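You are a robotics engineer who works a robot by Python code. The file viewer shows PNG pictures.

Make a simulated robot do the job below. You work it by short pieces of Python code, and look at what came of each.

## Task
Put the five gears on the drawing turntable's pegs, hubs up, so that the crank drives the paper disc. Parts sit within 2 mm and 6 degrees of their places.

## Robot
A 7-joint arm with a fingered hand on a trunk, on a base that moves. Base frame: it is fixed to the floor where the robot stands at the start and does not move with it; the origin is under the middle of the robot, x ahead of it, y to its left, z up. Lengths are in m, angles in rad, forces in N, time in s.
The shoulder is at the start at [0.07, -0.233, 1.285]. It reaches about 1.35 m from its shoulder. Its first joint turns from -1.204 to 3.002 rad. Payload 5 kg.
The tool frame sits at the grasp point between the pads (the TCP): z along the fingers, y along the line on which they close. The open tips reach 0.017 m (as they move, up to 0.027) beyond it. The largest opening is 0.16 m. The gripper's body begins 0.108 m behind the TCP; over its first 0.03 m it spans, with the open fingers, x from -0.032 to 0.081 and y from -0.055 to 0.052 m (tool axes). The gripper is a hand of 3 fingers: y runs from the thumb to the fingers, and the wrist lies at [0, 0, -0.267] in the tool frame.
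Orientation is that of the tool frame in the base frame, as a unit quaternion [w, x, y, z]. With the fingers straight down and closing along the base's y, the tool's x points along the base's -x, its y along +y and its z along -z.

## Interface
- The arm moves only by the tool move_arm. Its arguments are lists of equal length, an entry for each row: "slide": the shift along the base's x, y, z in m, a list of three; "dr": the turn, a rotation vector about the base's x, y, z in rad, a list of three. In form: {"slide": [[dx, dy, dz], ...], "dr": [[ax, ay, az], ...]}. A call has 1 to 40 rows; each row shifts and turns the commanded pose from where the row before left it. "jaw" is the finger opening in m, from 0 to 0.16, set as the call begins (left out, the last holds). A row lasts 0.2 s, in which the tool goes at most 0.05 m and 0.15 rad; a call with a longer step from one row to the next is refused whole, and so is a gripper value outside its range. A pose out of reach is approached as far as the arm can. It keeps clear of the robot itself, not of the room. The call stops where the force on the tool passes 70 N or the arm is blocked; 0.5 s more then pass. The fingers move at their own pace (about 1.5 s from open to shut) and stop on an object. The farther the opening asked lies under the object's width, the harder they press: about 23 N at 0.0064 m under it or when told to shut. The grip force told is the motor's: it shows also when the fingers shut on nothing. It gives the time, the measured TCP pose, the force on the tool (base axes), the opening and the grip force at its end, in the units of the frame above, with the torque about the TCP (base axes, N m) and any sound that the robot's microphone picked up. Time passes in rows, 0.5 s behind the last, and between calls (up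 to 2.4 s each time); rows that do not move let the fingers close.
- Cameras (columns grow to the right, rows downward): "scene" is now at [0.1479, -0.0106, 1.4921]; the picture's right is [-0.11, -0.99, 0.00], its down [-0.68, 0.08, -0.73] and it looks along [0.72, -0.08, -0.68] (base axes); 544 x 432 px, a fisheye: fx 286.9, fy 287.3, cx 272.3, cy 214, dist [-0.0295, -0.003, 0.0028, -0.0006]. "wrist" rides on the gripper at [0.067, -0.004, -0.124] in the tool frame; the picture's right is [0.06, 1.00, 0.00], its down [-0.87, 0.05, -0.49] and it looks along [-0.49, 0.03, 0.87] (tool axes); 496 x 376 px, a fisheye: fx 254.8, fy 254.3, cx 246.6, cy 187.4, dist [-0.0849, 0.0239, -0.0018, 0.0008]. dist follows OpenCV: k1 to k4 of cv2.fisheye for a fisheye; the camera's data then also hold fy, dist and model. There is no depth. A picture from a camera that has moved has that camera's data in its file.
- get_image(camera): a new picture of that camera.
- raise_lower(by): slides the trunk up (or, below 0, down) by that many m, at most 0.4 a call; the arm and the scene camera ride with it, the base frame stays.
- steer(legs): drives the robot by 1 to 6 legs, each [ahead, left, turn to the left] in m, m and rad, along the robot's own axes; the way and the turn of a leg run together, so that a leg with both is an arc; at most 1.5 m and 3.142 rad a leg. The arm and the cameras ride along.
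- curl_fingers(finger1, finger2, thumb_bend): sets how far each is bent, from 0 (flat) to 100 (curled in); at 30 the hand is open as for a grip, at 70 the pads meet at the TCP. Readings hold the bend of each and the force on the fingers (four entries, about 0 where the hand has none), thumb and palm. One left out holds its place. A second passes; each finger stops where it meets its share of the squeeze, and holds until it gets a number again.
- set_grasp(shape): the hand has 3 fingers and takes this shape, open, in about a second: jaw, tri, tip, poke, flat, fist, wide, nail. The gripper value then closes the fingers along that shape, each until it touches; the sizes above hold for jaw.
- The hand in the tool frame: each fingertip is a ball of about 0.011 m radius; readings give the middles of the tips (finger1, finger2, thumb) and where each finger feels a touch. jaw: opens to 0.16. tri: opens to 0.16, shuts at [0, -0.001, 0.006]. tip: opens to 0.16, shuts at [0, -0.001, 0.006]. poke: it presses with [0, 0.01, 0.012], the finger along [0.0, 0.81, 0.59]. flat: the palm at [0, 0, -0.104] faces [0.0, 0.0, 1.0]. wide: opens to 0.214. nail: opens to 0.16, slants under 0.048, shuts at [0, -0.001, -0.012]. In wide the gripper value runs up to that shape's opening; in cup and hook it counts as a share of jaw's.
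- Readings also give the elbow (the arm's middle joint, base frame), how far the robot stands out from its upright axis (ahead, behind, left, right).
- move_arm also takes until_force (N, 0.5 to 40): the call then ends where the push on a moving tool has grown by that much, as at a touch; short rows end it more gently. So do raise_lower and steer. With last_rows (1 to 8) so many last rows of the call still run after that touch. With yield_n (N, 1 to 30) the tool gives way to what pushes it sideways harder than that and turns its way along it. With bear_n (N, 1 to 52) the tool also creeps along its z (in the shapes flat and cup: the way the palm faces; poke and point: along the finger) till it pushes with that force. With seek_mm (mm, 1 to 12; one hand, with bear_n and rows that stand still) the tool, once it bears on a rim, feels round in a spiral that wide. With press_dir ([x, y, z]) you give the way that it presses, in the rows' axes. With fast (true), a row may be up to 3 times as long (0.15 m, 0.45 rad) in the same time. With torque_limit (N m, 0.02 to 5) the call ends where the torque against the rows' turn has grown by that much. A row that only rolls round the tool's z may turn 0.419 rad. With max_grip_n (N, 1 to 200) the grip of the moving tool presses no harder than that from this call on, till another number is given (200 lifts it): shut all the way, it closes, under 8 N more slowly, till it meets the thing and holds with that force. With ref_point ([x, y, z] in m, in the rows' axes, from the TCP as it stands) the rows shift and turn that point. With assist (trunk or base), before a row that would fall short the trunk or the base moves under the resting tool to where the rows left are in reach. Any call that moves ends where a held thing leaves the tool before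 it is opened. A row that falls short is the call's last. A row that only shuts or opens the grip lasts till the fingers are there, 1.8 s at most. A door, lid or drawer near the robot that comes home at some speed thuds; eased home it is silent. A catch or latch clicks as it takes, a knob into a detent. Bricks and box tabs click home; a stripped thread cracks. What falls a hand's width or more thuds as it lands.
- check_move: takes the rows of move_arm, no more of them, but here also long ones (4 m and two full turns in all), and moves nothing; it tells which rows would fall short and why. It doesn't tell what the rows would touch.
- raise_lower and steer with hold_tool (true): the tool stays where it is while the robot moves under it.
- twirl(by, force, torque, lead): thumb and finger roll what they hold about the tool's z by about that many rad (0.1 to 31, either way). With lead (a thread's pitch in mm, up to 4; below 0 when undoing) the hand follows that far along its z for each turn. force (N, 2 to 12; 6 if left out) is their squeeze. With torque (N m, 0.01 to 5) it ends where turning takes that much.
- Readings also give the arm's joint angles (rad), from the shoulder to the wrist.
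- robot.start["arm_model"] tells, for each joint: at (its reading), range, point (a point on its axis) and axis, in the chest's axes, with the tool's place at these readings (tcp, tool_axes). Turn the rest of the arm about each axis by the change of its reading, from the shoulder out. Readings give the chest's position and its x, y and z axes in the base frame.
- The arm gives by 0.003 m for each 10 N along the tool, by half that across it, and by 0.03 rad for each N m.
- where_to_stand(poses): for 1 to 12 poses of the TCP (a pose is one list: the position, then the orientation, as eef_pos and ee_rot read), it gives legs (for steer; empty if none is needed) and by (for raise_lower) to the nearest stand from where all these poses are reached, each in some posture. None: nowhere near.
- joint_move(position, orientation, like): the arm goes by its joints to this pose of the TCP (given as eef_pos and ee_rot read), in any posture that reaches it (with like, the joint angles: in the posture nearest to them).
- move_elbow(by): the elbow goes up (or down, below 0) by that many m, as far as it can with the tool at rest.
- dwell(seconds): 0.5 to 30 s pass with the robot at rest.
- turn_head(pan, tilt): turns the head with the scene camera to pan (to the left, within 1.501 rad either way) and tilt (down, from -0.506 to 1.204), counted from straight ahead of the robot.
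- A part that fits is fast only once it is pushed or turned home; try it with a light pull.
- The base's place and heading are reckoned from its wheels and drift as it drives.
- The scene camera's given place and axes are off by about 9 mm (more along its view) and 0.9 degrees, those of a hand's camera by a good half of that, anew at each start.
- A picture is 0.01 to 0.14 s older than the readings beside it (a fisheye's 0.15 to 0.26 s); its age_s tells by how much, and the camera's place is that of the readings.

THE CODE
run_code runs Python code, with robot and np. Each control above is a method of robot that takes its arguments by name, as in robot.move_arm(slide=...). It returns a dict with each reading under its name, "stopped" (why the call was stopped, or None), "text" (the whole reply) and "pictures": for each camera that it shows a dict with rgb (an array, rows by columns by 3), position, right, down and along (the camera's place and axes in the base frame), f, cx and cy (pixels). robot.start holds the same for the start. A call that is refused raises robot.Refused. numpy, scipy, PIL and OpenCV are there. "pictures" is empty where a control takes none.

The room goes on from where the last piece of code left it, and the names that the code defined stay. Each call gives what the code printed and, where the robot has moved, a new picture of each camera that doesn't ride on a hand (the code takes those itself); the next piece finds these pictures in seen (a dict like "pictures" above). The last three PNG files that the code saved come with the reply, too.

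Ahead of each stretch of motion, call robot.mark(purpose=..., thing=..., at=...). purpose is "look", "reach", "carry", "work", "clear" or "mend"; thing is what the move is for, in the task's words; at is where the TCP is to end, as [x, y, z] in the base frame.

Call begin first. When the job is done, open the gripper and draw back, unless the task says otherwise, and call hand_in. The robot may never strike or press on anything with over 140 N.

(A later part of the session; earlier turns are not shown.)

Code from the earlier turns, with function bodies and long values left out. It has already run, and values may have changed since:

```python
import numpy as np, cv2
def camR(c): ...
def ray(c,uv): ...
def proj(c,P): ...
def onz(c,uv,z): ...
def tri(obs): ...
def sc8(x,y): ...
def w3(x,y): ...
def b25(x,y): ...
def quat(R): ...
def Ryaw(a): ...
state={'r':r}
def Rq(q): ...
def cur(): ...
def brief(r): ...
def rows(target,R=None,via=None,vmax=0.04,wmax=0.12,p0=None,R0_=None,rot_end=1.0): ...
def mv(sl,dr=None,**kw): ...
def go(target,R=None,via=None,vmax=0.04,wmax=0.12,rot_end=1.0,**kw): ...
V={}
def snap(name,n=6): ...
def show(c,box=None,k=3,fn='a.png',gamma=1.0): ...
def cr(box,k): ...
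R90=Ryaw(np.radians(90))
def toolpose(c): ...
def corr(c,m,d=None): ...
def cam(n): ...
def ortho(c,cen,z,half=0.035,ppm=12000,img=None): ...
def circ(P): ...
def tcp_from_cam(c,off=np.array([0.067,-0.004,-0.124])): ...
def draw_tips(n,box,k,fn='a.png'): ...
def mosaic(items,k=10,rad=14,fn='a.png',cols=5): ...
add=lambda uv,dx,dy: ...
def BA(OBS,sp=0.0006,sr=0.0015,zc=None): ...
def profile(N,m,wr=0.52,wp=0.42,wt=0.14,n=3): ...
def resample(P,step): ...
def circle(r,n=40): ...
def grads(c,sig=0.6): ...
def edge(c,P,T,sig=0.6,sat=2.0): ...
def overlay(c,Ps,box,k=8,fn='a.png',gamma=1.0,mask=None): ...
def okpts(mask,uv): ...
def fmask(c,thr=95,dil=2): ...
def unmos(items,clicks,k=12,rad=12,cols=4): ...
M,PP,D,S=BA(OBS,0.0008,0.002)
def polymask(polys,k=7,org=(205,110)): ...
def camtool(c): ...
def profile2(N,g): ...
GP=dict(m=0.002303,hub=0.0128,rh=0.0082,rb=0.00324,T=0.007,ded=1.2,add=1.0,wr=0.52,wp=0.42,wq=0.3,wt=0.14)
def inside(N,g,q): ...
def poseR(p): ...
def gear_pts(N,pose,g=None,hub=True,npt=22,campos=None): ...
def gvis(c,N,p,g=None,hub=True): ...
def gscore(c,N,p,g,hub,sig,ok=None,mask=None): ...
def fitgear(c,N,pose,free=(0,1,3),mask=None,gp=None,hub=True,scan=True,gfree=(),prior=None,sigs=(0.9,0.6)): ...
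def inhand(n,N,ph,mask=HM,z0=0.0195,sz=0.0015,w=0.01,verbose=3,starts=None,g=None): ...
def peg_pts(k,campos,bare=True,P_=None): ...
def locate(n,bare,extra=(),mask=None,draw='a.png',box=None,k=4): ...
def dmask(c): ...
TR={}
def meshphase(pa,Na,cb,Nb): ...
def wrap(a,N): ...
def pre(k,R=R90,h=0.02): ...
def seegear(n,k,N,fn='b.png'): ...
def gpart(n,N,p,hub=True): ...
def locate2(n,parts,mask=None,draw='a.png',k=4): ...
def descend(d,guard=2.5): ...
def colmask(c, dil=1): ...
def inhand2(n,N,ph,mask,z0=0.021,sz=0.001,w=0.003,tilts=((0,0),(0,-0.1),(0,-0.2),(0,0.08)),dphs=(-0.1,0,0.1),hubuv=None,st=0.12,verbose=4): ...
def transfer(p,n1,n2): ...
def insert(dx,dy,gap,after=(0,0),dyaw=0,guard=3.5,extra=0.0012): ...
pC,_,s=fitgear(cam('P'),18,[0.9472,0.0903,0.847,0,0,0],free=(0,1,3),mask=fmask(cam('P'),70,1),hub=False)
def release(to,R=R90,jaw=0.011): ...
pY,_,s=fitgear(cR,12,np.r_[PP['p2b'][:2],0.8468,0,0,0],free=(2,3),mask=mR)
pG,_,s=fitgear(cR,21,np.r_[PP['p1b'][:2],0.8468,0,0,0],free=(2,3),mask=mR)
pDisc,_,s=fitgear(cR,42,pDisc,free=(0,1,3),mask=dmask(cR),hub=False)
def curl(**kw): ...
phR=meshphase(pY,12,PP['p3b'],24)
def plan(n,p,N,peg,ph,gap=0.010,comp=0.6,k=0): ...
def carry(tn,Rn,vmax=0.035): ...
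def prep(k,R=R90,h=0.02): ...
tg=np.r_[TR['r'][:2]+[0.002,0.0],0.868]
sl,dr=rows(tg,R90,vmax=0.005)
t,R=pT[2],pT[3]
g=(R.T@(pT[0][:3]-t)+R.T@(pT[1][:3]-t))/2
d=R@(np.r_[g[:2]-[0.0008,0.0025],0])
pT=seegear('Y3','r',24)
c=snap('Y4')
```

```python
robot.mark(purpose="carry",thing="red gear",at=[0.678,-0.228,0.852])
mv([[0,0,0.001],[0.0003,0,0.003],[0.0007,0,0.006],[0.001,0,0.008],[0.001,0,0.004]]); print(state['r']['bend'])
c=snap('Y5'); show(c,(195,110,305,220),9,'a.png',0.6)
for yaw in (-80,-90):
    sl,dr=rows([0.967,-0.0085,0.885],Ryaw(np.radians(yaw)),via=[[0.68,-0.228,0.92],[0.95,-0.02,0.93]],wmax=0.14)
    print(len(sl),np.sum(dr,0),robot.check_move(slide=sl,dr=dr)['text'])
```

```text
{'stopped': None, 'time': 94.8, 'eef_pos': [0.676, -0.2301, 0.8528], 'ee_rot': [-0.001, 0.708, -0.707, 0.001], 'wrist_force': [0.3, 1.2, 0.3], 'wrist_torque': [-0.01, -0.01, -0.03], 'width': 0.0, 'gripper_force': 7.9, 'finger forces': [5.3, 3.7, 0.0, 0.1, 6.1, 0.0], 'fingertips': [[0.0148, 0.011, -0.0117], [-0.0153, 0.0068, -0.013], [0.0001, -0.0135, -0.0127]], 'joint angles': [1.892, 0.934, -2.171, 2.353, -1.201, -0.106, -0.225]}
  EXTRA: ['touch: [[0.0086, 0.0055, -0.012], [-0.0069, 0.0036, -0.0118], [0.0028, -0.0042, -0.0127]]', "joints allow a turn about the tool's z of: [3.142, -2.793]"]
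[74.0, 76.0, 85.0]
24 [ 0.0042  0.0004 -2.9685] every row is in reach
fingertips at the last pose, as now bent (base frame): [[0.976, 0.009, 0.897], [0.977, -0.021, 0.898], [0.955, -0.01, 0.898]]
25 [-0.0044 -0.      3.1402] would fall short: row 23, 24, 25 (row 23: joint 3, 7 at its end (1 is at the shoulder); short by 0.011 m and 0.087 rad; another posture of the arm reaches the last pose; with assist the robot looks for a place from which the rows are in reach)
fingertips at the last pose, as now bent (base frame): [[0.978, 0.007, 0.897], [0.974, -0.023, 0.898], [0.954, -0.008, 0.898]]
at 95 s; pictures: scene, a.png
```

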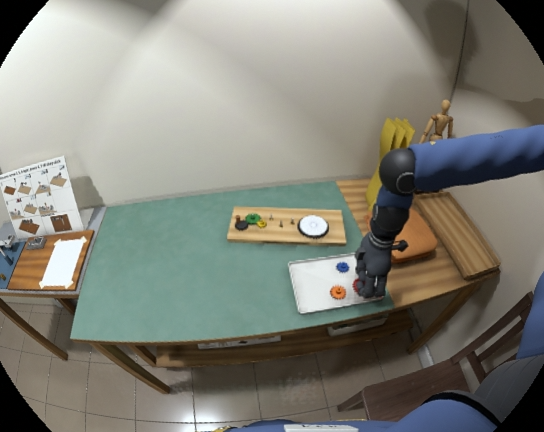

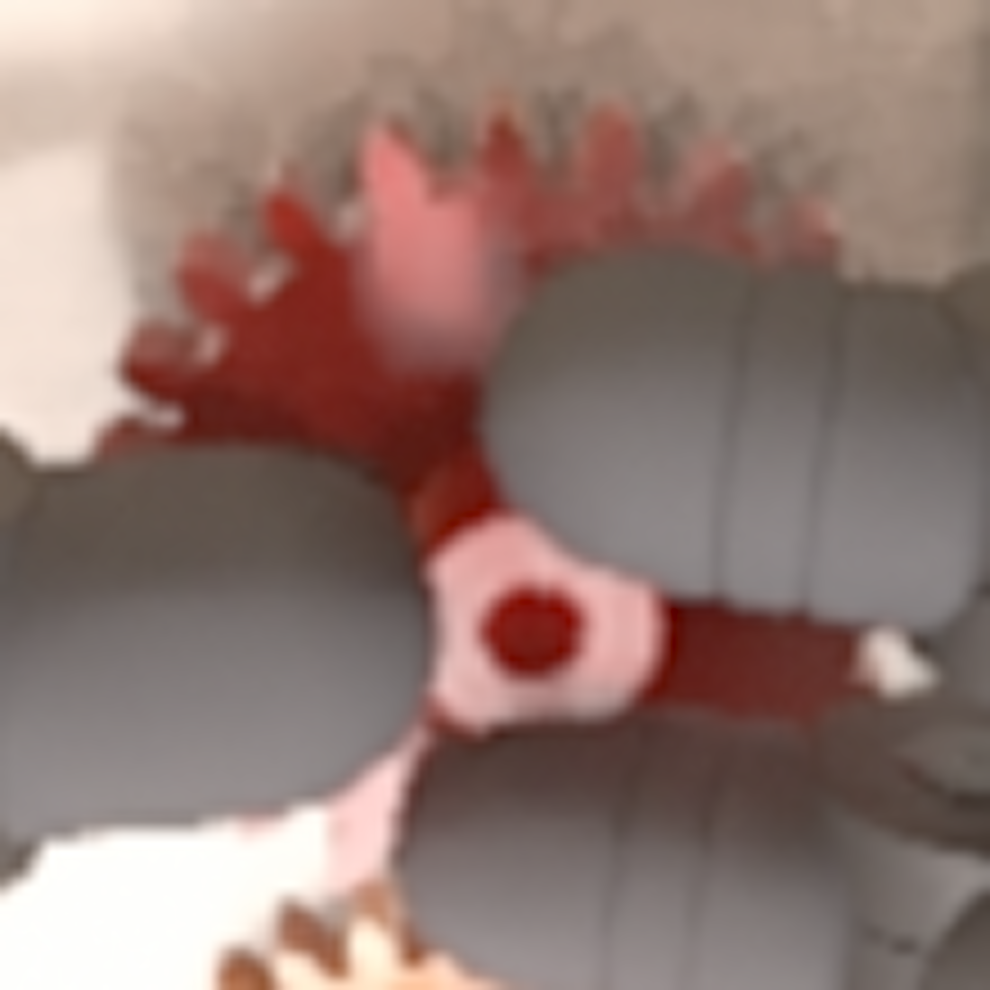

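```python
POLY_Y=[[(-200,440),(30,455),(140,438),(260,432),(370,465),(420,520),(445,600),(445,690),(420,745),(340,810),(230,830),(40,845),(0,900),(-200,900)],
        [(470,410),(495,330),(560,265),(660,235),(760,255),(950,275),(1200,250),(1200,650),(940,640),(800,620),(640,605),(550,560),(490,490)],
        [(380,860),(400,780),(440,720),(560,712),(700,700),(830,700),(900,690),(1200,690),(1200,1200),(420,1200),(390,930)]]
HY=polymask(POLY_Y,9,(195,110))
pY5=inhand2('Y5',24,0.13,HY,z0=0.002,hubuv=cr((195,110),9)(531,631),tilts=((0,0),(0.03,0),(0,0.03)),dphs=(-0.02,0.02))
overlay(cam('Y5'),[gvis(cam('Y5'),24,pY5)],(195,110,305,220),9,'a.png',0.55,HY);
tn,Rn,_,_=plan('Y5',pY5,24,'p3',phR,comp=0.5,k=-12)
tn+=[0,0,-0.002]
def carry_rows(tn,Rn,vmax=0.035,wmax=0.14,zv=0.93):
    t,_=cur(); top=tn+[0,0,0.016]
    sl,dr=rows(top,Rn,via=[[t[0],t[1],zv],[tn[0]-0.02,tn[1]-0.01,zv+0.005]],vmax=vmax,wmax=wmax)
    sl+=[[0,0,-0.007],[0,0,-0.005],[0,0,-0.003],[0,0,-0.001]]; dr+=[[0,0,0]]*4
    return sl,dr
sl,dr=carry_rows(tn,Rn,zv=0.925); print(len(sl),np.sum(dr,0),tn)
print(np.round(cur()[0]+np.cumsum(sl,0),3).T)
print(robot.check_move(slide=sl+[[0,0,-0.035]],dr=dr+[[0,0,0]])['text'])
```

```text
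Y5 0.5689 [ 0.6722 -0.2272  0.8519  0.1114  0.0295 -0.0171] tool [0.0007 0.0044 0.0028] bottom [ 0.6723 -0.227   0.8445]
Y5 0.5689 [ 0.6722 -0.2272  0.8519  0.1109  0.03   -0.0132] tool [0.0007 0.0044 0.0028] bottom [ 0.6723 -0.227   0.8445]
Y5 0.5688 [ 0.6722 -0.2271  0.8518  0.1108  0.0303 -0.0179] tool [0.0007 0.0044 0.0029] bottom [ 0.6724 -0.2269  0.8444]
Y5 0.5561 [ 0.6717 -0.2275  0.8521  0.1379  0.0037  0.0346] tool [0.0011 0.0049 0.0027] bottom [ 0.6714 -0.2275  0.8447]
turn -174.16415129477843 lean [-0.0183  0.0109  0.    ] shift [0.2878 0.2169 0.0286]
28 [ 0.0127  0.0178 -3.0441] [ 0.9644 -0.0096  0.8814]
[[ 0.677  0.681  0.691  0.704  0.717  0.73   0.744  0.757  0.771  0.785  0.799  0.812  0.826  0.84   0.854  0.868  0.882  0.896  0.91   0.924  0.938
   0.952  0.961  0.964  0.964  0.964  0.964  0.964]
 [-0.23  -0.226 -0.218 -0.208 -0.198 -0.188 -0.177 -0.167 -0.156 -0.145 -0.135 -0.124 -0.113 -0.102 -0.092 -0.081 -0.07  -0.059 -0.049 -0.038 -0.028
  -0.018 -0.012 -0.01  -0.01  -0.01  -0.01  -0.01 ]
 [ 0.859  0.869  0.88   0.888  0.894  0.899  0.903  0.906  0.909  0.911  0.913  0.914  0.915  0.916  0.917  0.917  0.916  0.916  0.914  0.913  0.91
   0.906  0.901  0.897  0.89   0.885  0.882  0.881]]
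every row is in reach
fingertips at the last pose, as now bent (base frame): [[0.974, 0.007, 0.858], [0.973, -0.024, 0.859], [0.952, -0.011, 0.859]]
at 95 s; pictures: scene, a.png
```

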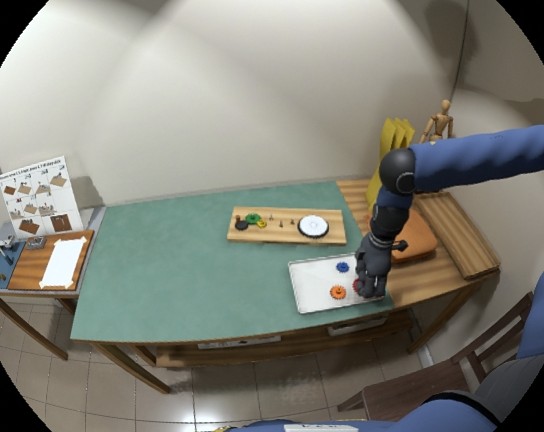

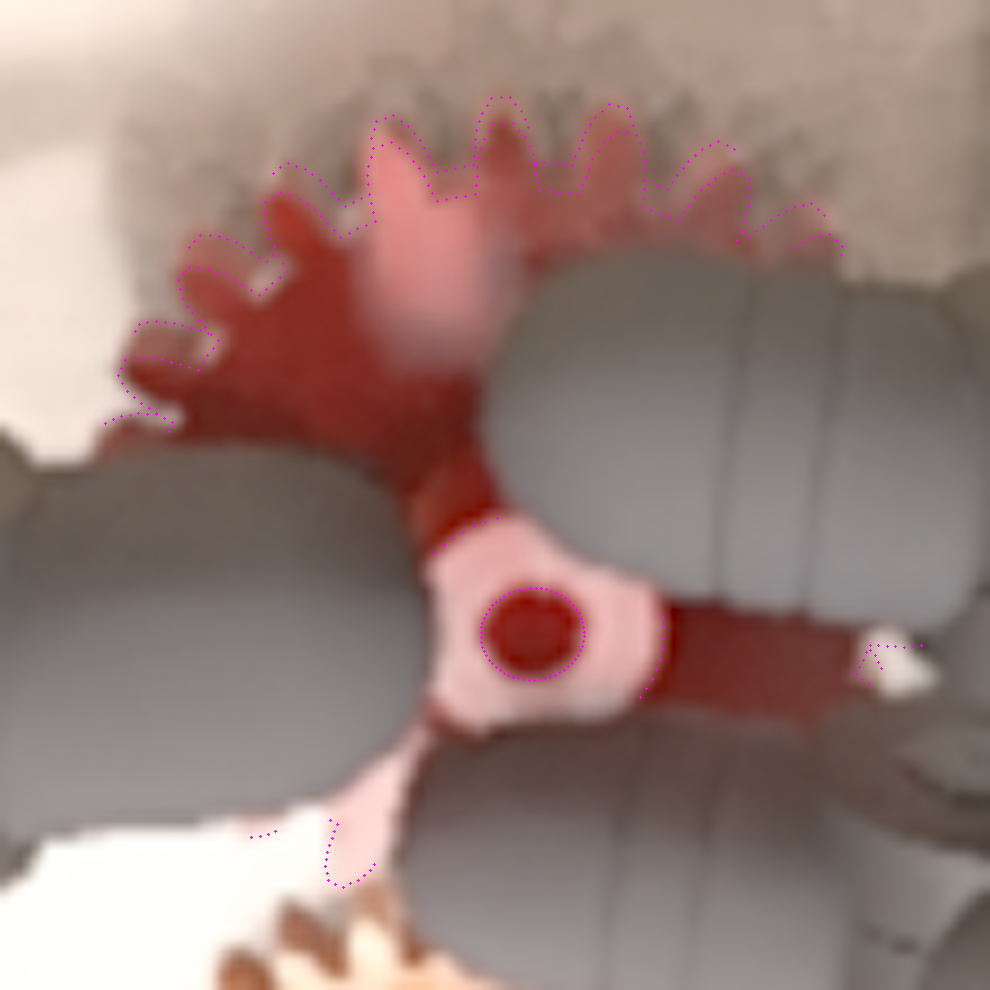

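```python
robot.mark(purpose="carry",thing="red gear",at=list(tn))
mv(sl,dr)
c=snap('Z'); show(c); show(c,(195,110,305,220),9,'b.png',0.6)
```

```text
{'stopped': None, 'time': 100.9, 'eef_pos': [0.9644, -0.0084, 0.8813], 'ee_rot': [-0.002, 0.67, 0.742, 0.004], 'wrist_force': [-0.1, 0.6, -0.7], 'wrist_torque': [-0.01, 0.01, 0.05], 'width': 0.0, 'gripper_force': 8.0, 'finger forces': [6.0, 3.9, 0.1, 0.0, 6.6, 0.0], 'fingertips': [[0.0148, 0.011, -0.0117], [-0.0155, 0.0076, -0.0111], [-0.0004, -0.0128, -0.014]], 'joint angles': [1.749, 0.408, -1.932, 1.614, -1.265, 0.145, 2.672]}
  EXTRA: ['touch: [[0.0078, 0.005, -0.013], [-0.0067, 0.0043, -0.0117], [0.0022, -0.0048, -0.013]]', "joints allow a turn about the tool's z of: [0.349, -5.934]"]
at 101 s; pictures: scene, a.png, b.png
```

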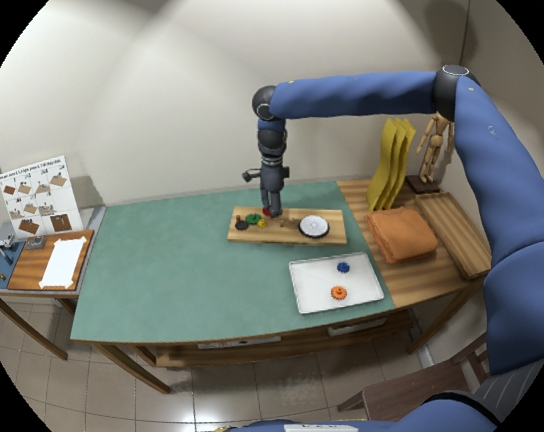

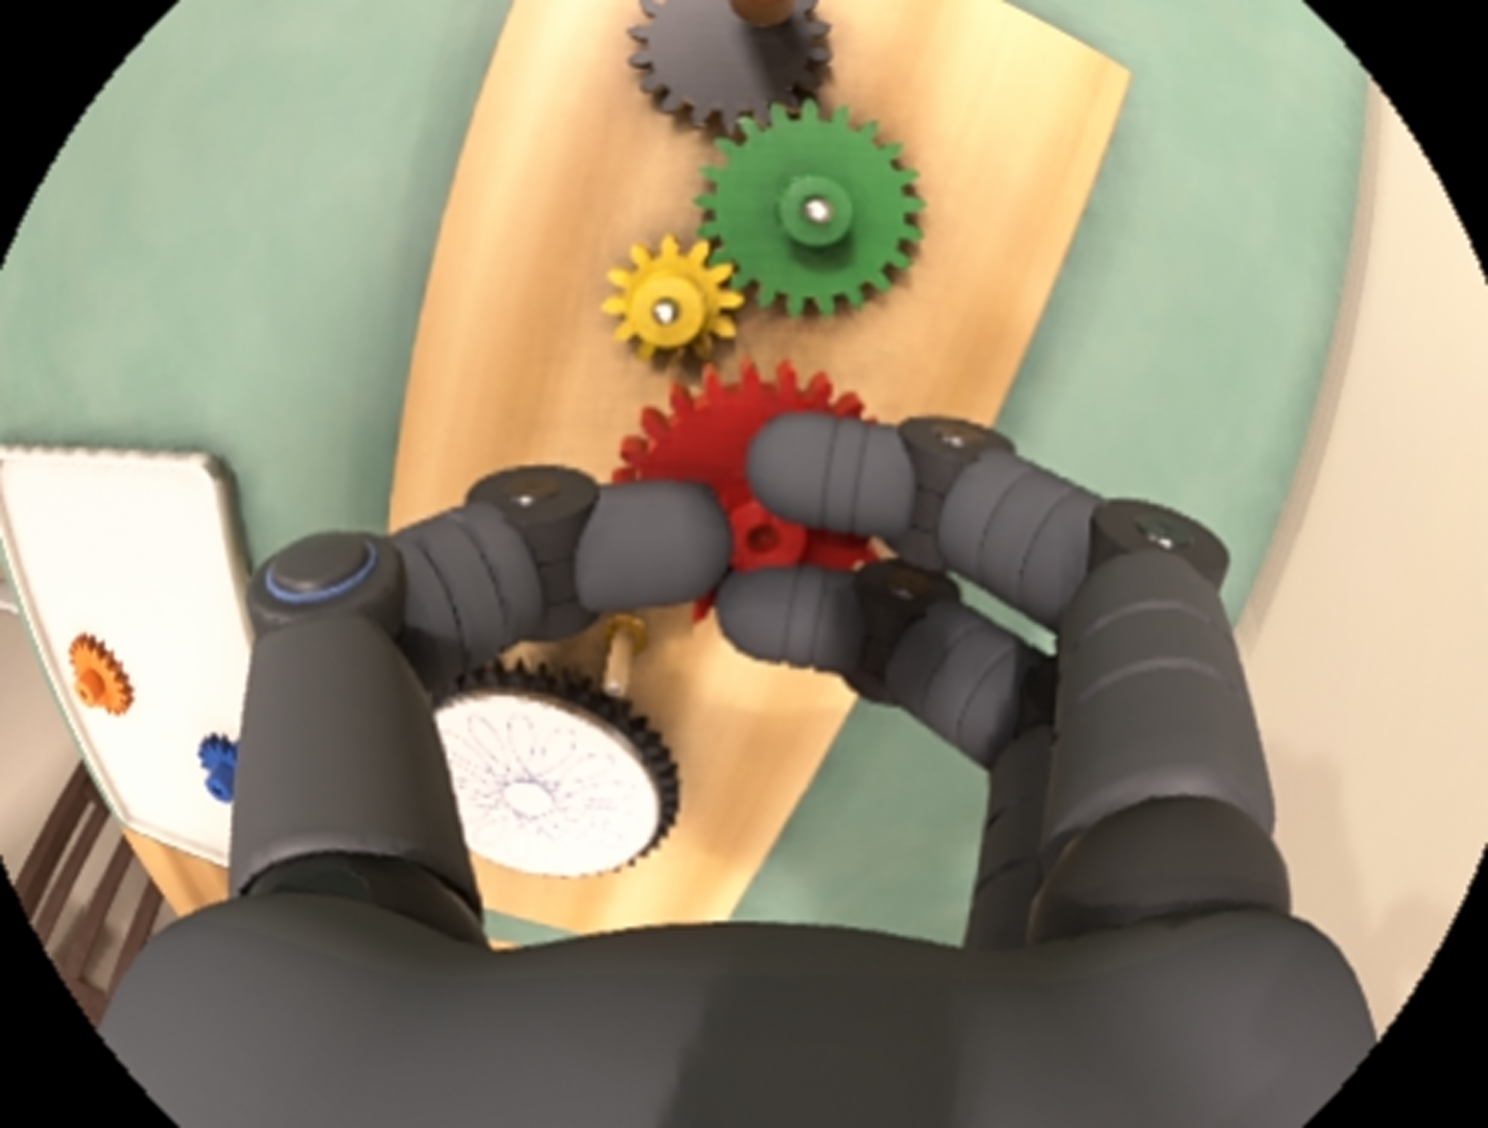

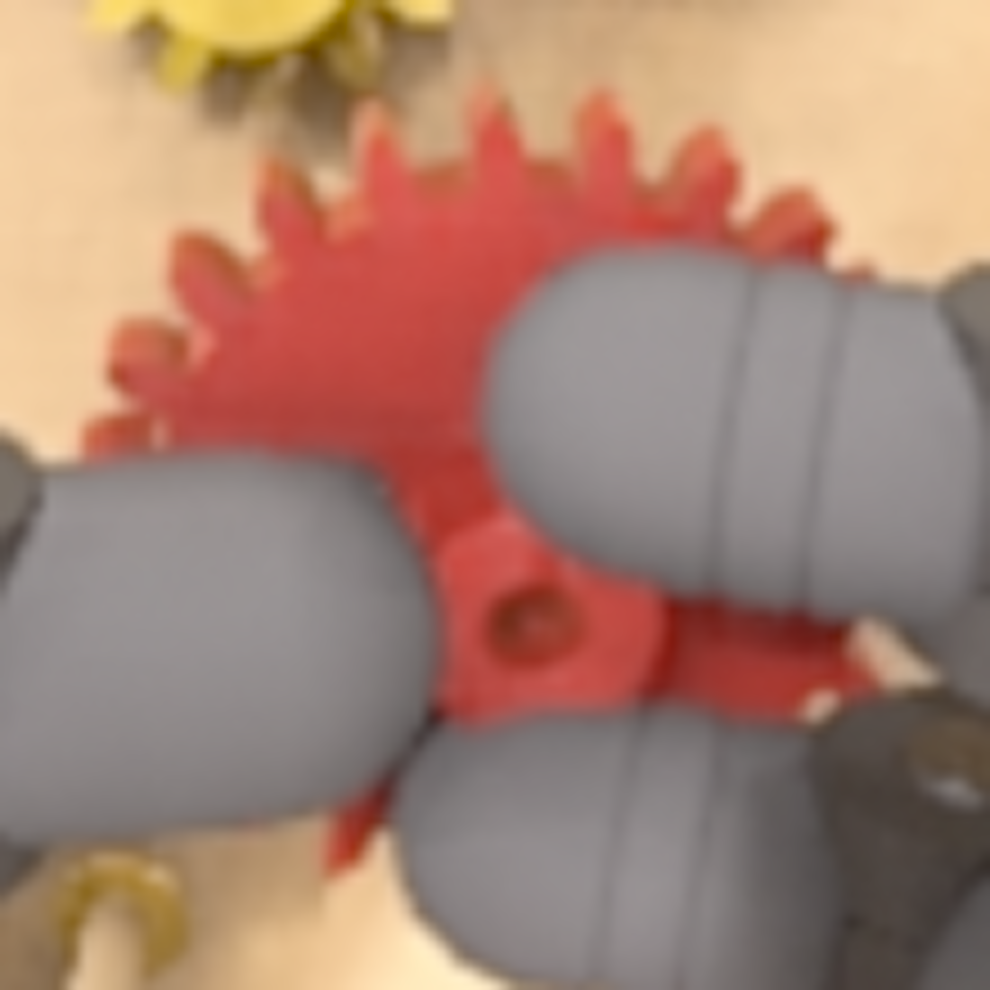

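```python
show(V['Z'],None,2,'a.png',0.8)
show(V['Z'],(195,110,305,220),9,'b.png',0.8)
```

```text
at 101 s; pictures: a.png, b.png
```

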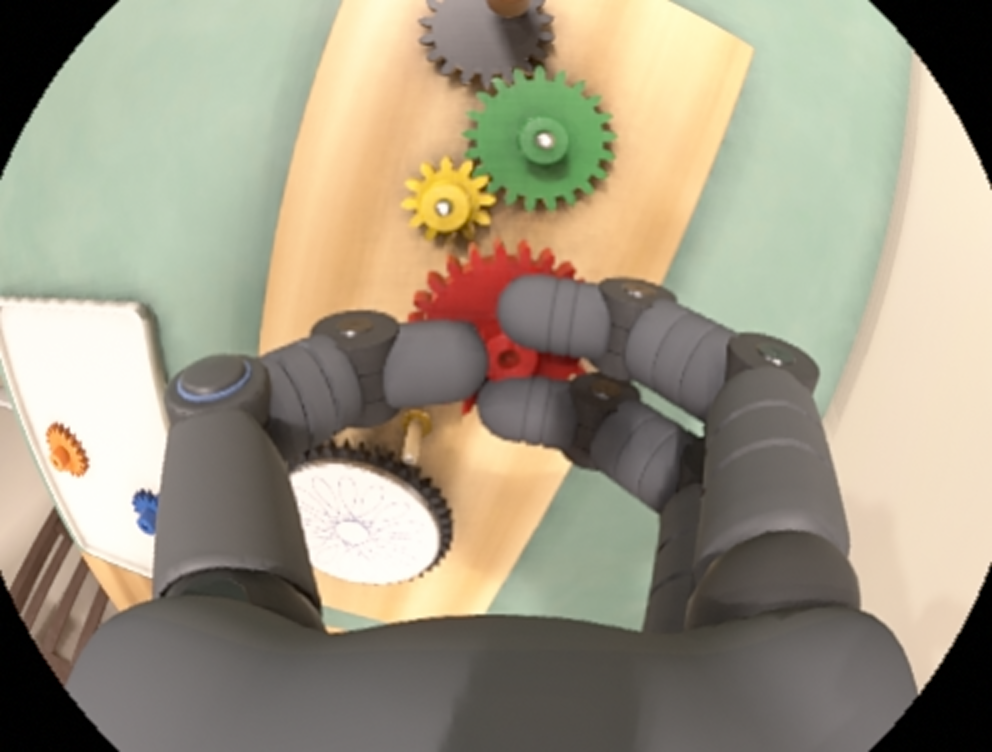

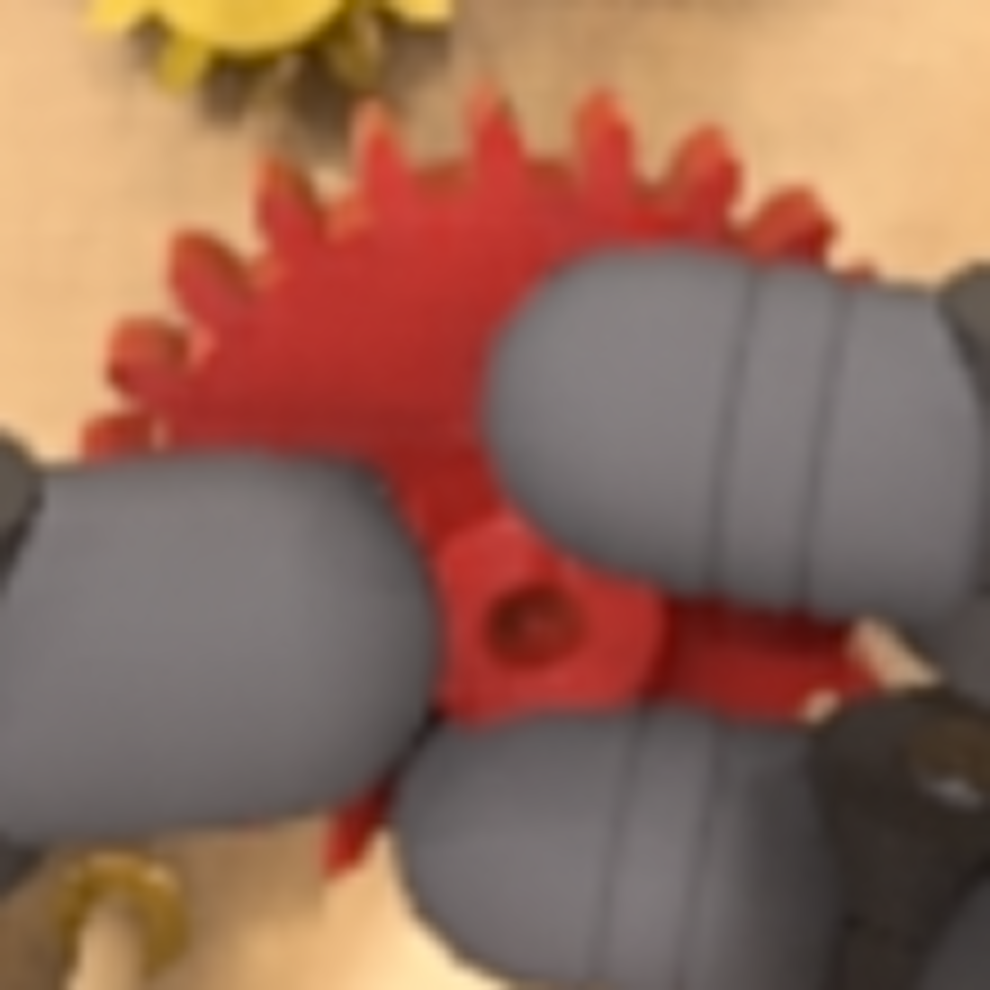

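```python
POLY_HAND=[[(160,380),(215,350),(265,350),(310,330),(315,312),(395,308),(402,318),(470,318),(490,350),(490,385),(460,405),(390,412),(345,432),(300,462),(300,500),(325,610),(150,610)],
 [(495,310),(510,275),(545,270),(600,278),(650,275),(680,300),(740,332),(810,340),(830,420),(865,620),(645,630),(650,520),(570,470),(555,450),(510,448),(475,415),(480,385),(510,373),(590,370),(600,362),(540,352),(505,335)],
 [(0,600),(992,600),(992,752),(0,752)]]
HZ=polymask(POLY_HAND,k=2,org=(0,0))
redm=polymask([[(405,300),(425,265),(480,238),(540,238),(590,265),(600,400),(460,420),(405,330)]],k=2,org=(0,0))
mZ=HZ&redm
locate('Z',['p5'],extra=[gpart('Z',21,pG),gpart('Z',12,pY),gpart('Z',18,pC,False),gpart('Z',42,pDisc,False)],mask=mZ,k=4)
c=cam('Z')
for nm,N,p,hub in (('g',21,pG,True),('y',12,pY,True),('c',18,pC,False)):
    q,_,s=fitgear(c,N,p,mask=mZ,hub=hub,scan=False); print(nm,q,(q-p)[:2]*1000,s)
print('transfer',transfer(pY5,'Y5','Z'))
```

```text
Z d [ 1.3245 -1.2631  0.5516 10.1896 -1.3174 -6.5724] score 0.5162181065747995 1636
g [0.9715 0.0519 0.8473 0.244  0.     0.    ] [0.2209 0.5825] 0.5852956329481646
y [0.9441 0.0246 0.8472 0.1836 0.     0.    ] [ 0.0683 -0.1142] 0.607250336168648
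c [ 0.9474  0.0899  0.847  -0.005   0.      0.    ] [ 0.0447 -0.517 ] 0.5468353319029856
transfer [ 0.9692 -0.0098  0.881  -2.9341 -0.0129  0.0067]
at 101 s; pictures: a.png
```

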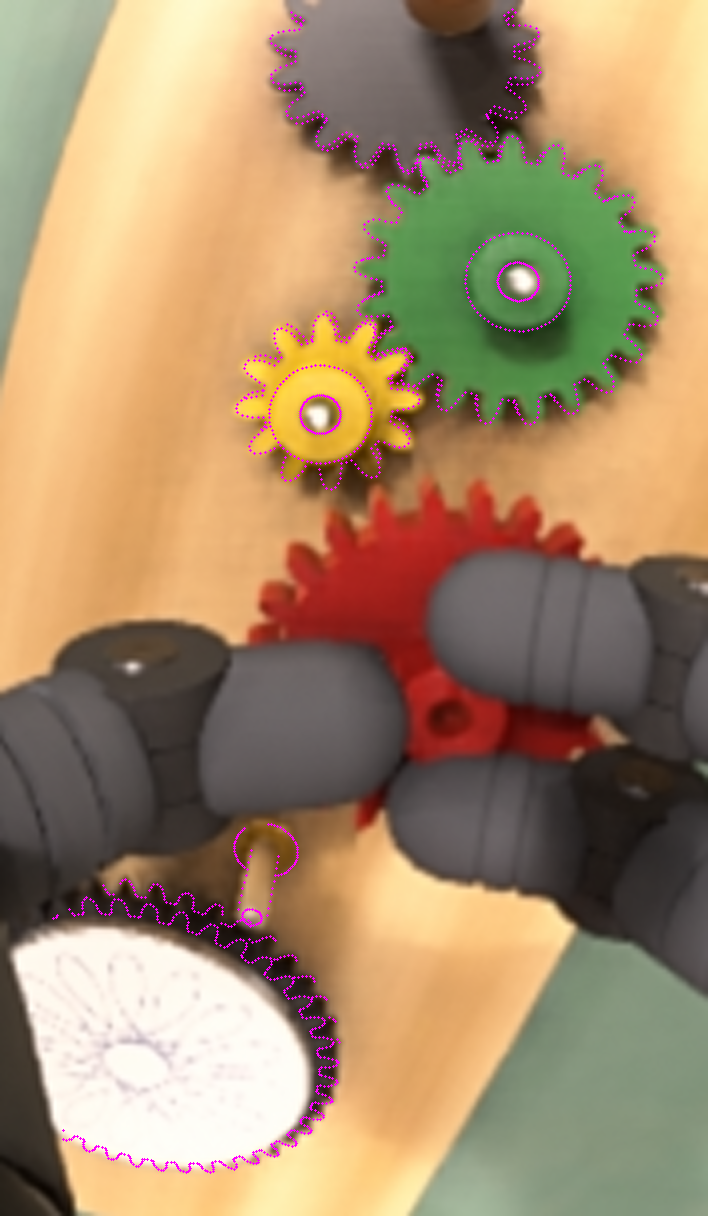

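```python
pG2,pY2,pC2,pD2=pG.copy(),pY.copy(),pC.copy(),pDisc.copy()
for it in range(2):
    c=cam('Z')
    pG2=fitgear(c,21,pG2,free=(3,),mask=mZ,scan=False)[0]; pY2=fitgear(c,12,pY2,free=(3,),mask=mZ,scan=False)[0]
    pC2=fitgear(c,18,pC2,free=(3,),mask=mZ,hub=False,scan=False)[0]
    print(pG2[3],pY2[3],pC2[3])
    locate('Z',['p5'],extra=[gpart('Z',21,pG2),gpart('Z',12,pY2),gpart('Z',18,pC2,False)],mask=mZ,k=4)
    c=cam('Z')
    for nm,N,p,hub in (('g',21,pG2,True),('y',12,pY2,True),('c',18,pC2,False),('d',42,pD2,False)):
        q,_,s=fitgear(c,N,p,mask=mZ,hub=hub,scan=False); print(nm,q,(q-p)[:2]*1000,s)
    pt=transfer(pY5,'Y5','Z'); print('transfer',pt,'bottom',pt[:3]+poseR(pt)@[0,0,-GP['T']],'p3t',PP['p3t'])
pZ=inhand2('Z',24,pt[3],HY,z0=0.0025,hubuv=cr((195,110),9)(533,627),tilts=((0,0),(0,0.03),(0.03,0)),dphs=(-0.03,0,0.03))
overlay(cam('Z'),[gvis(cam('Z'),24,pZ)],(195,110,305,220),9,'b.png',0.8,HY)
print('want',meshphase(pY2,12,PP['p3b'],24),'turn',np.degrees(wrap(meshphase(pY2,12,PP['p3b'],24)-pZ[3],24)))
```

```text
0.2427028033703103 0.18194955860558576 0.0015900916318976627
Z d [ 1.684  -0.0897  0.9829  3.2753  1.2653 -6.9411] score 0.5454033111743759 1161
g [0.9715 0.0518 0.8473 0.2441 0.     0.    ] [0.1567 0.5311] 0.5859675988269243
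y [0.944  0.0245 0.8472 0.1831 0.     0.    ] [-0.0428 -0.235 ] 0.6082719229404655
c [ 0.9473  0.09    0.847  -0.0052  0.      0.    ] [-0.0458 -0.4846] 0.5452484082379008
d [ 0.9135 -0.1396  0.847   0.0133  0.      0.    ] [-0.3135 -2.0937] 0.49598963711871963
transfer [ 0.9692 -0.0096  0.8818 -2.9345 -0.0198  0.0093] bottom [ 0.9691 -0.0098  0.8744] p3t [ 0.9687 -0.0085  0.8632]
0.24381887479888173 0.18429330860558574 -0.0007536583681023374
Z d [ 1.6992 -0.1186  1.0036  3.4613  1.4289 -6.81  ] score 0.5455529763177255 1162
g [0.9715 0.0518 0.8473 0.244  0.     0.    ] [0.1431 0.5376] 0.5860830397233406
y [0.944  0.0245 0.8472 0.183  0.     0.    ] [-0.0545 -0.2388] 0.6083714379340971
c [ 0.9473  0.09    0.847  -0.0053  0.      0.    ] [-0.0692 -0.4745] 0.5450822903002525
d [ 0.9136 -0.1396  0.847   0.0134  0.      0.    ] [-0.3016 -2.0798] 0.49622862968274306
transfer [ 0.9692 -0.0096  0.8818 -2.9344 -0.0197  0.0094] bottom [ 0.9691 -0.0098  0.8744] p3t [ 0.9687 -0.0085  0.8632]
Z 0.5693 [ 0.9686 -0.0091  0.8817 -2.9336 -0.0146  0.0607] tool [0.0013 0.0039 0.0029] bottom [ 0.9682 -0.0092  0.8743]
Z 0.5693 [ 0.9686 -0.0091  0.8817 -2.9336 -0.0144  0.0607] tool [0.0013 0.0039 0.003 ] bottom [ 0.9682 -0.0092  0.8743]
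Z 0.569 [ 0.9686 -0.0091  0.8817 -2.9337 -0.0146  0.061 ] tool [0.0013 0.0039 0.0029] bottom [ 0.9682 -0.0092  0.8743]
Z 0.569 [ 0.9686 -0.0091  0.8818 -2.9339 -0.0159  0.0612] tool [0.0013 0.0039 0.0029] bottom [ 0.9682 -0.0092  0.8744]
want 0.21129109833937332 turn 0.18908305471966788
at 101 s; pictures: a.png, b.png
```

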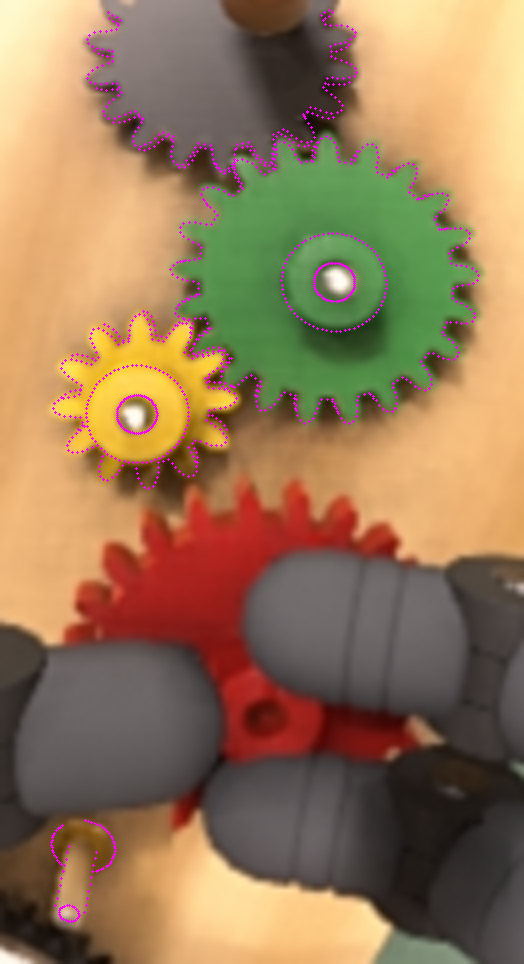

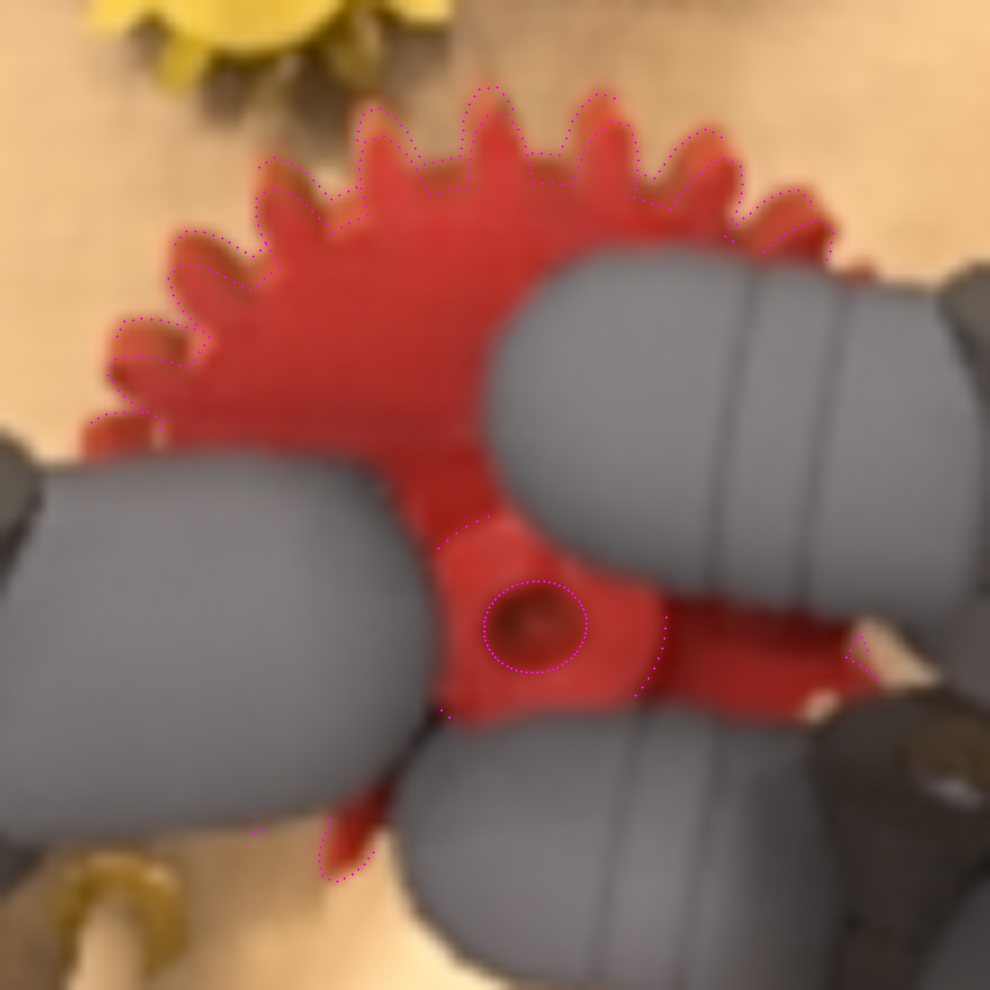

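```python
pG,pY=pG2,pY2
robot.mark(purpose='carry',thing='red gear onto its peg',at=[0.9645,-0.0076,0.848])
r=insert(0.0001,0.0008,0.011,guard=3.5,extra=0.0012)
c=snap('Z2'); show(c,None,2,'a.png',0.8); show(c,(195,110,305,220),9,'b.png',0.8)
print(r['text'])
```

```text
{'stopped': "stopped in row 8: the force on the tool changed by as much as was asked; the commanded pose now lies on the row's line, as far along as the tool got", 'time': 102.9, 'eef_pos': [0.9648, -0.0083, 0.8705], 'ee_rot': [-0.002, 0.67, 0.742, 0.004], 'wrist_force': [0.1, -0.6, -0.8], 'wrist_torque': [0.0, 0.01, 0.0], 'width': 0.0, 'gripper_force': 7.8, 'finger forces': [5.6, 4.4, 0.0, 0.0, 7.6, 0.0], 'fingertips': [[0.0148, 0.0095, -0.0113], [-0.0151, 0.0061, -0.0121], [0.0008, -0.0131, -0.0134]], 'joint angles': [1.733, 0.407, -1.934, 1.607, -1.258, 0.133, 2.669]}
  EXTRA: ['touch: [[0.0076, 0.0061, -0.011], [-0.0063, 0.0054, -0.0117], [0.0022, -0.0052, -0.0122]]', "joints allow a turn about the tool's z of: [0.349, -5.934]", "stopped in row 8: the force on the tool changed by as much as was asked; the commanded pose now lies on the row's line, as far along as the tool got"]
time: 102.9
eef_pos: [0.9648, -0.0083, 0.8705]
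ee_rot: [-0.002, 0.67, 0.742, 0.004]
wrist_force: [0.1, -0.6, -0.8]
wrist_torque: [0.0, 0.01, 0.0]
width: 0.0
gripper_force: 7.8
shape: nail
bend: [74.0, 76.0, 61.0]
finger forces: [5.6, 4.4, 0.0, 0.0, 7.6, 0.0]
fingertips: [[0.0148, 0.0095, -0.0113], [-0.0151, 0.0061, -0.0121], [0.0008, -0.0131, -0.0134]]
touch: [[0.0076, 0.0061, -0.011], [-0.0063, 0.0054, -0.0117], [0.0022, -0.0052, -0.0122]]
joint angles: [1.733, 0.407, -1.934, 1.607, -1.258, 0.133, 2.669]
elbow: [0.747, -0.3623, 1.3542]
joints allow a turn about the tool's z of: [0.349, -5.934]
trunk travel left (down, up): [-0.673, 0.267]
robot x, y, heading: [0.1476, 0.0632, 0.001]
stands out: [0.889, 0.28, 0.28, 0.519]
chest position: [0.1584, 0.0576, 1.2834]
chest axes: [[1.0, 0.0022, -0.0052], [-0.0021, 1.0, 0.003], [0.0052, -0.003, 1.0]]
head pan, tilt: [-0.113, 0.749]
stopped in row 8: the force on the tool changed by as much as was asked; the commanded pose now lies on the row's line, as far along as the tool got
at 103 s; pictures: scene, a.png, b.png
```

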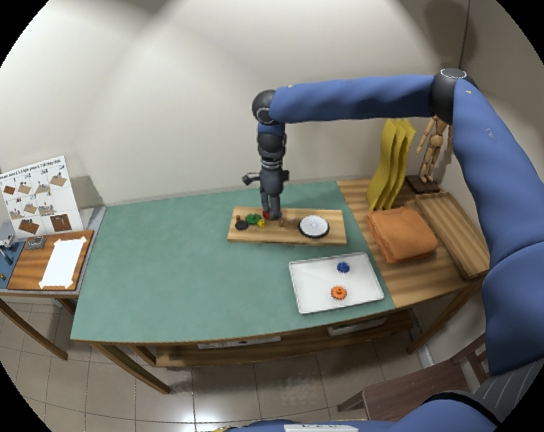

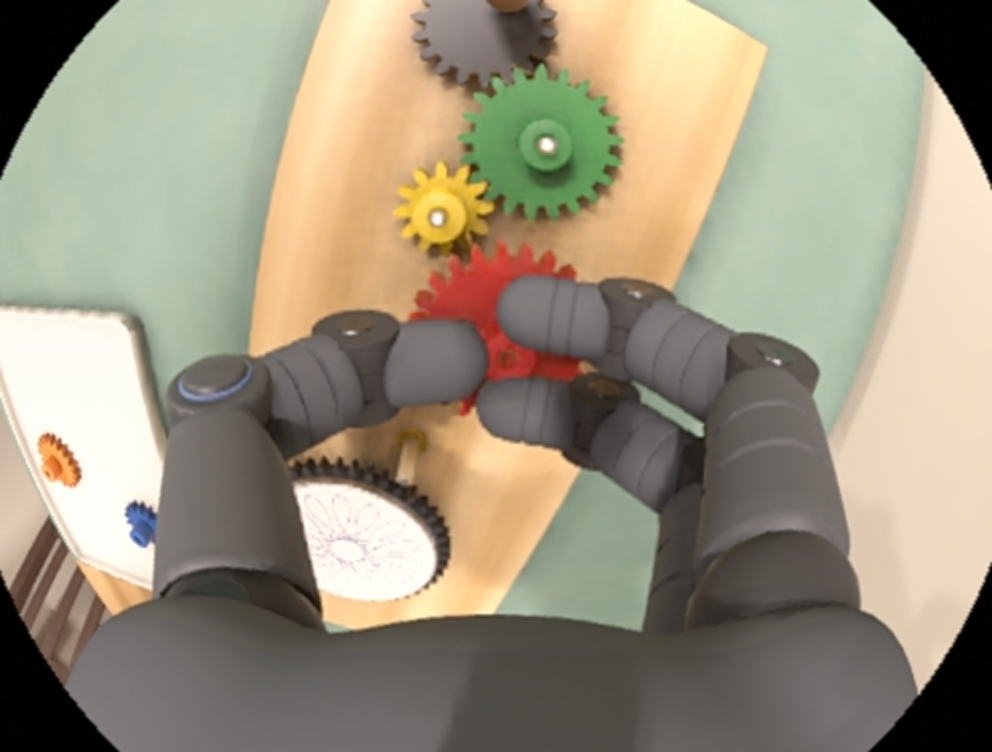

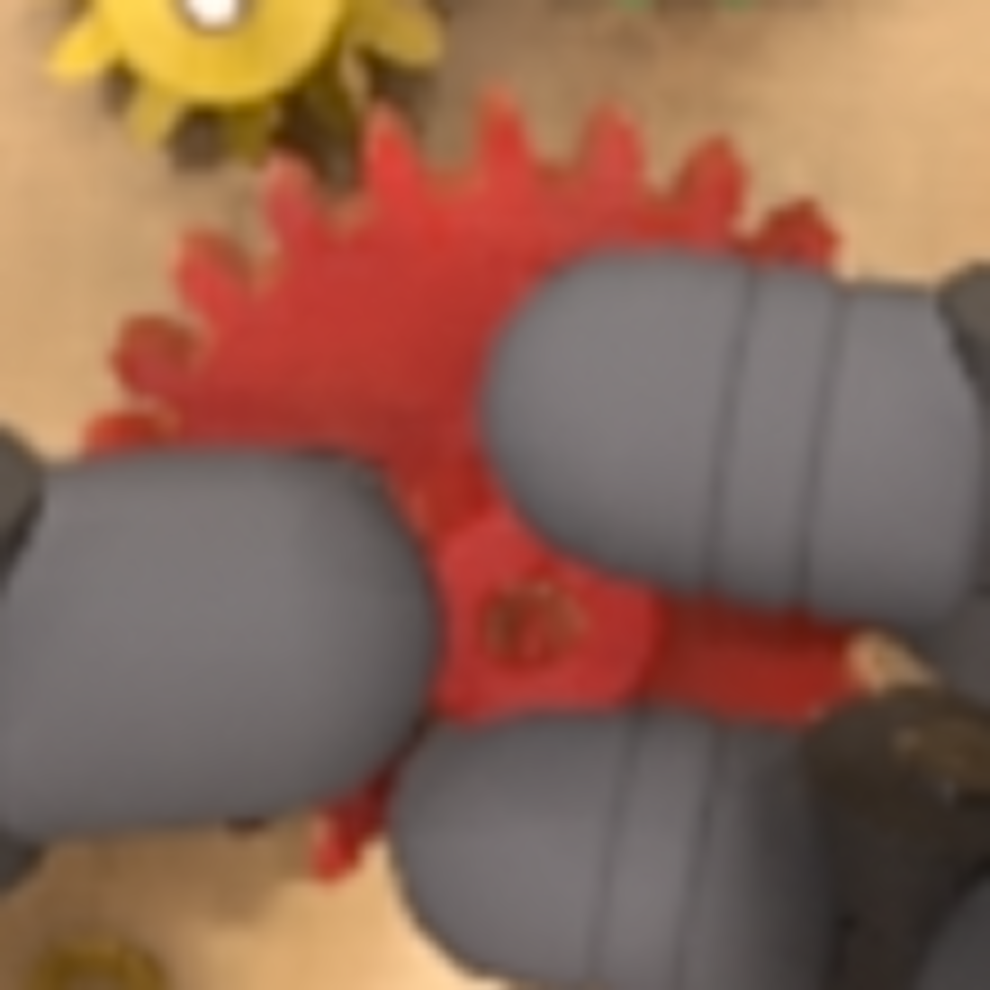

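```python
def relocate(n,mask,parts,bare):
    locate(n,bare,extra=[gpart(n,N,p,h) for N,p,h in parts],mask=mask,k=4)
    c=cam(n)
    for N,p,h in parts:
        q,_,s=fitgear(c,N,p,mask=mask,hub=h,scan=False); print(N,q,(q-p)[:2]*1000,round(s,3))
relocate('Z2',mZ,[(21,pG,True),(12,pY,True),(18,pC2,False)],['p5'])
pt=transfer(pZ,'Z','Z2'); print('transfer',pt,'bottom',pt[:3]+poseR(pt)@[0,0,-GP['T']],'p3t',PP['p3t'])
pZ2=inhand2('Z2',24,pt[3],HY,z0=0.0025,hubuv=cr((195,110),9)(530,625),tilts=((0,0),(0,0.03),(0.03,0)),dphs=(-0.03,0,0.03))
overlay(cam('Z2'),[gvis(cam('Z2'),24,pZ2)],(195,110,305,220),9,'b.png',0.8,HY)
print(camtool(cam('Z'))[0],camtool(cam('Z2'))[0])
```

```text
Z2 d [ 1.5149 -1.2521  0.9646  2.7031 -0.8784 -4.782 ] score 0.5457375356649489 1143
21 [0.9715 0.0518 0.8473 0.2442 0.     0.    ] [0.2211 0.4981] 0.591
12 [0.9439 0.0246 0.8472 0.1791 0.     0.    ] [-0.1035 -0.1401] 0.617
18 [ 0.9473  0.09    0.847  -0.0097  0.      0.    ] [-0.0725 -0.407 ] 0.552
transfer [ 0.969  -0.0081  0.8701 -2.9334 -0.0154  0.0569] bottom [ 0.9685 -0.0082  0.8627] p3t [ 0.9687 -0.0085  0.8632]
Z2 0.4572 [ 0.9689 -0.0083  0.8704 -2.9496 -0.0456  0.0312] tool [0.0011 0.0038 0.0027] bottom [ 0.9687 -0.0087  0.863 ]
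Z2 0.457 [ 0.9689 -0.0084  0.8703 -2.9529 -0.0491  0.0362] tool [0.001  0.0038 0.0027] bottom [ 0.9686 -0.0088  0.8629]
Z2 0.4569 [ 0.9689 -0.0084  0.8703 -2.9535 -0.05    0.0364] tool [0.001  0.0038 0.0027] bottom [ 0.9686 -0.0088  0.8629]
Z2 0.4569 [ 0.9689 -0.0084  0.8703 -2.9534 -0.0499  0.0363] tool [0.001  0.0038 0.0027] bottom [ 0.9686 -0.0088  0.8629]
[ 0.9649 -0.0107  0.8847] [ 0.9652 -0.0098  0.873 ]
at 103 s; pictures: a.png, b.png
```

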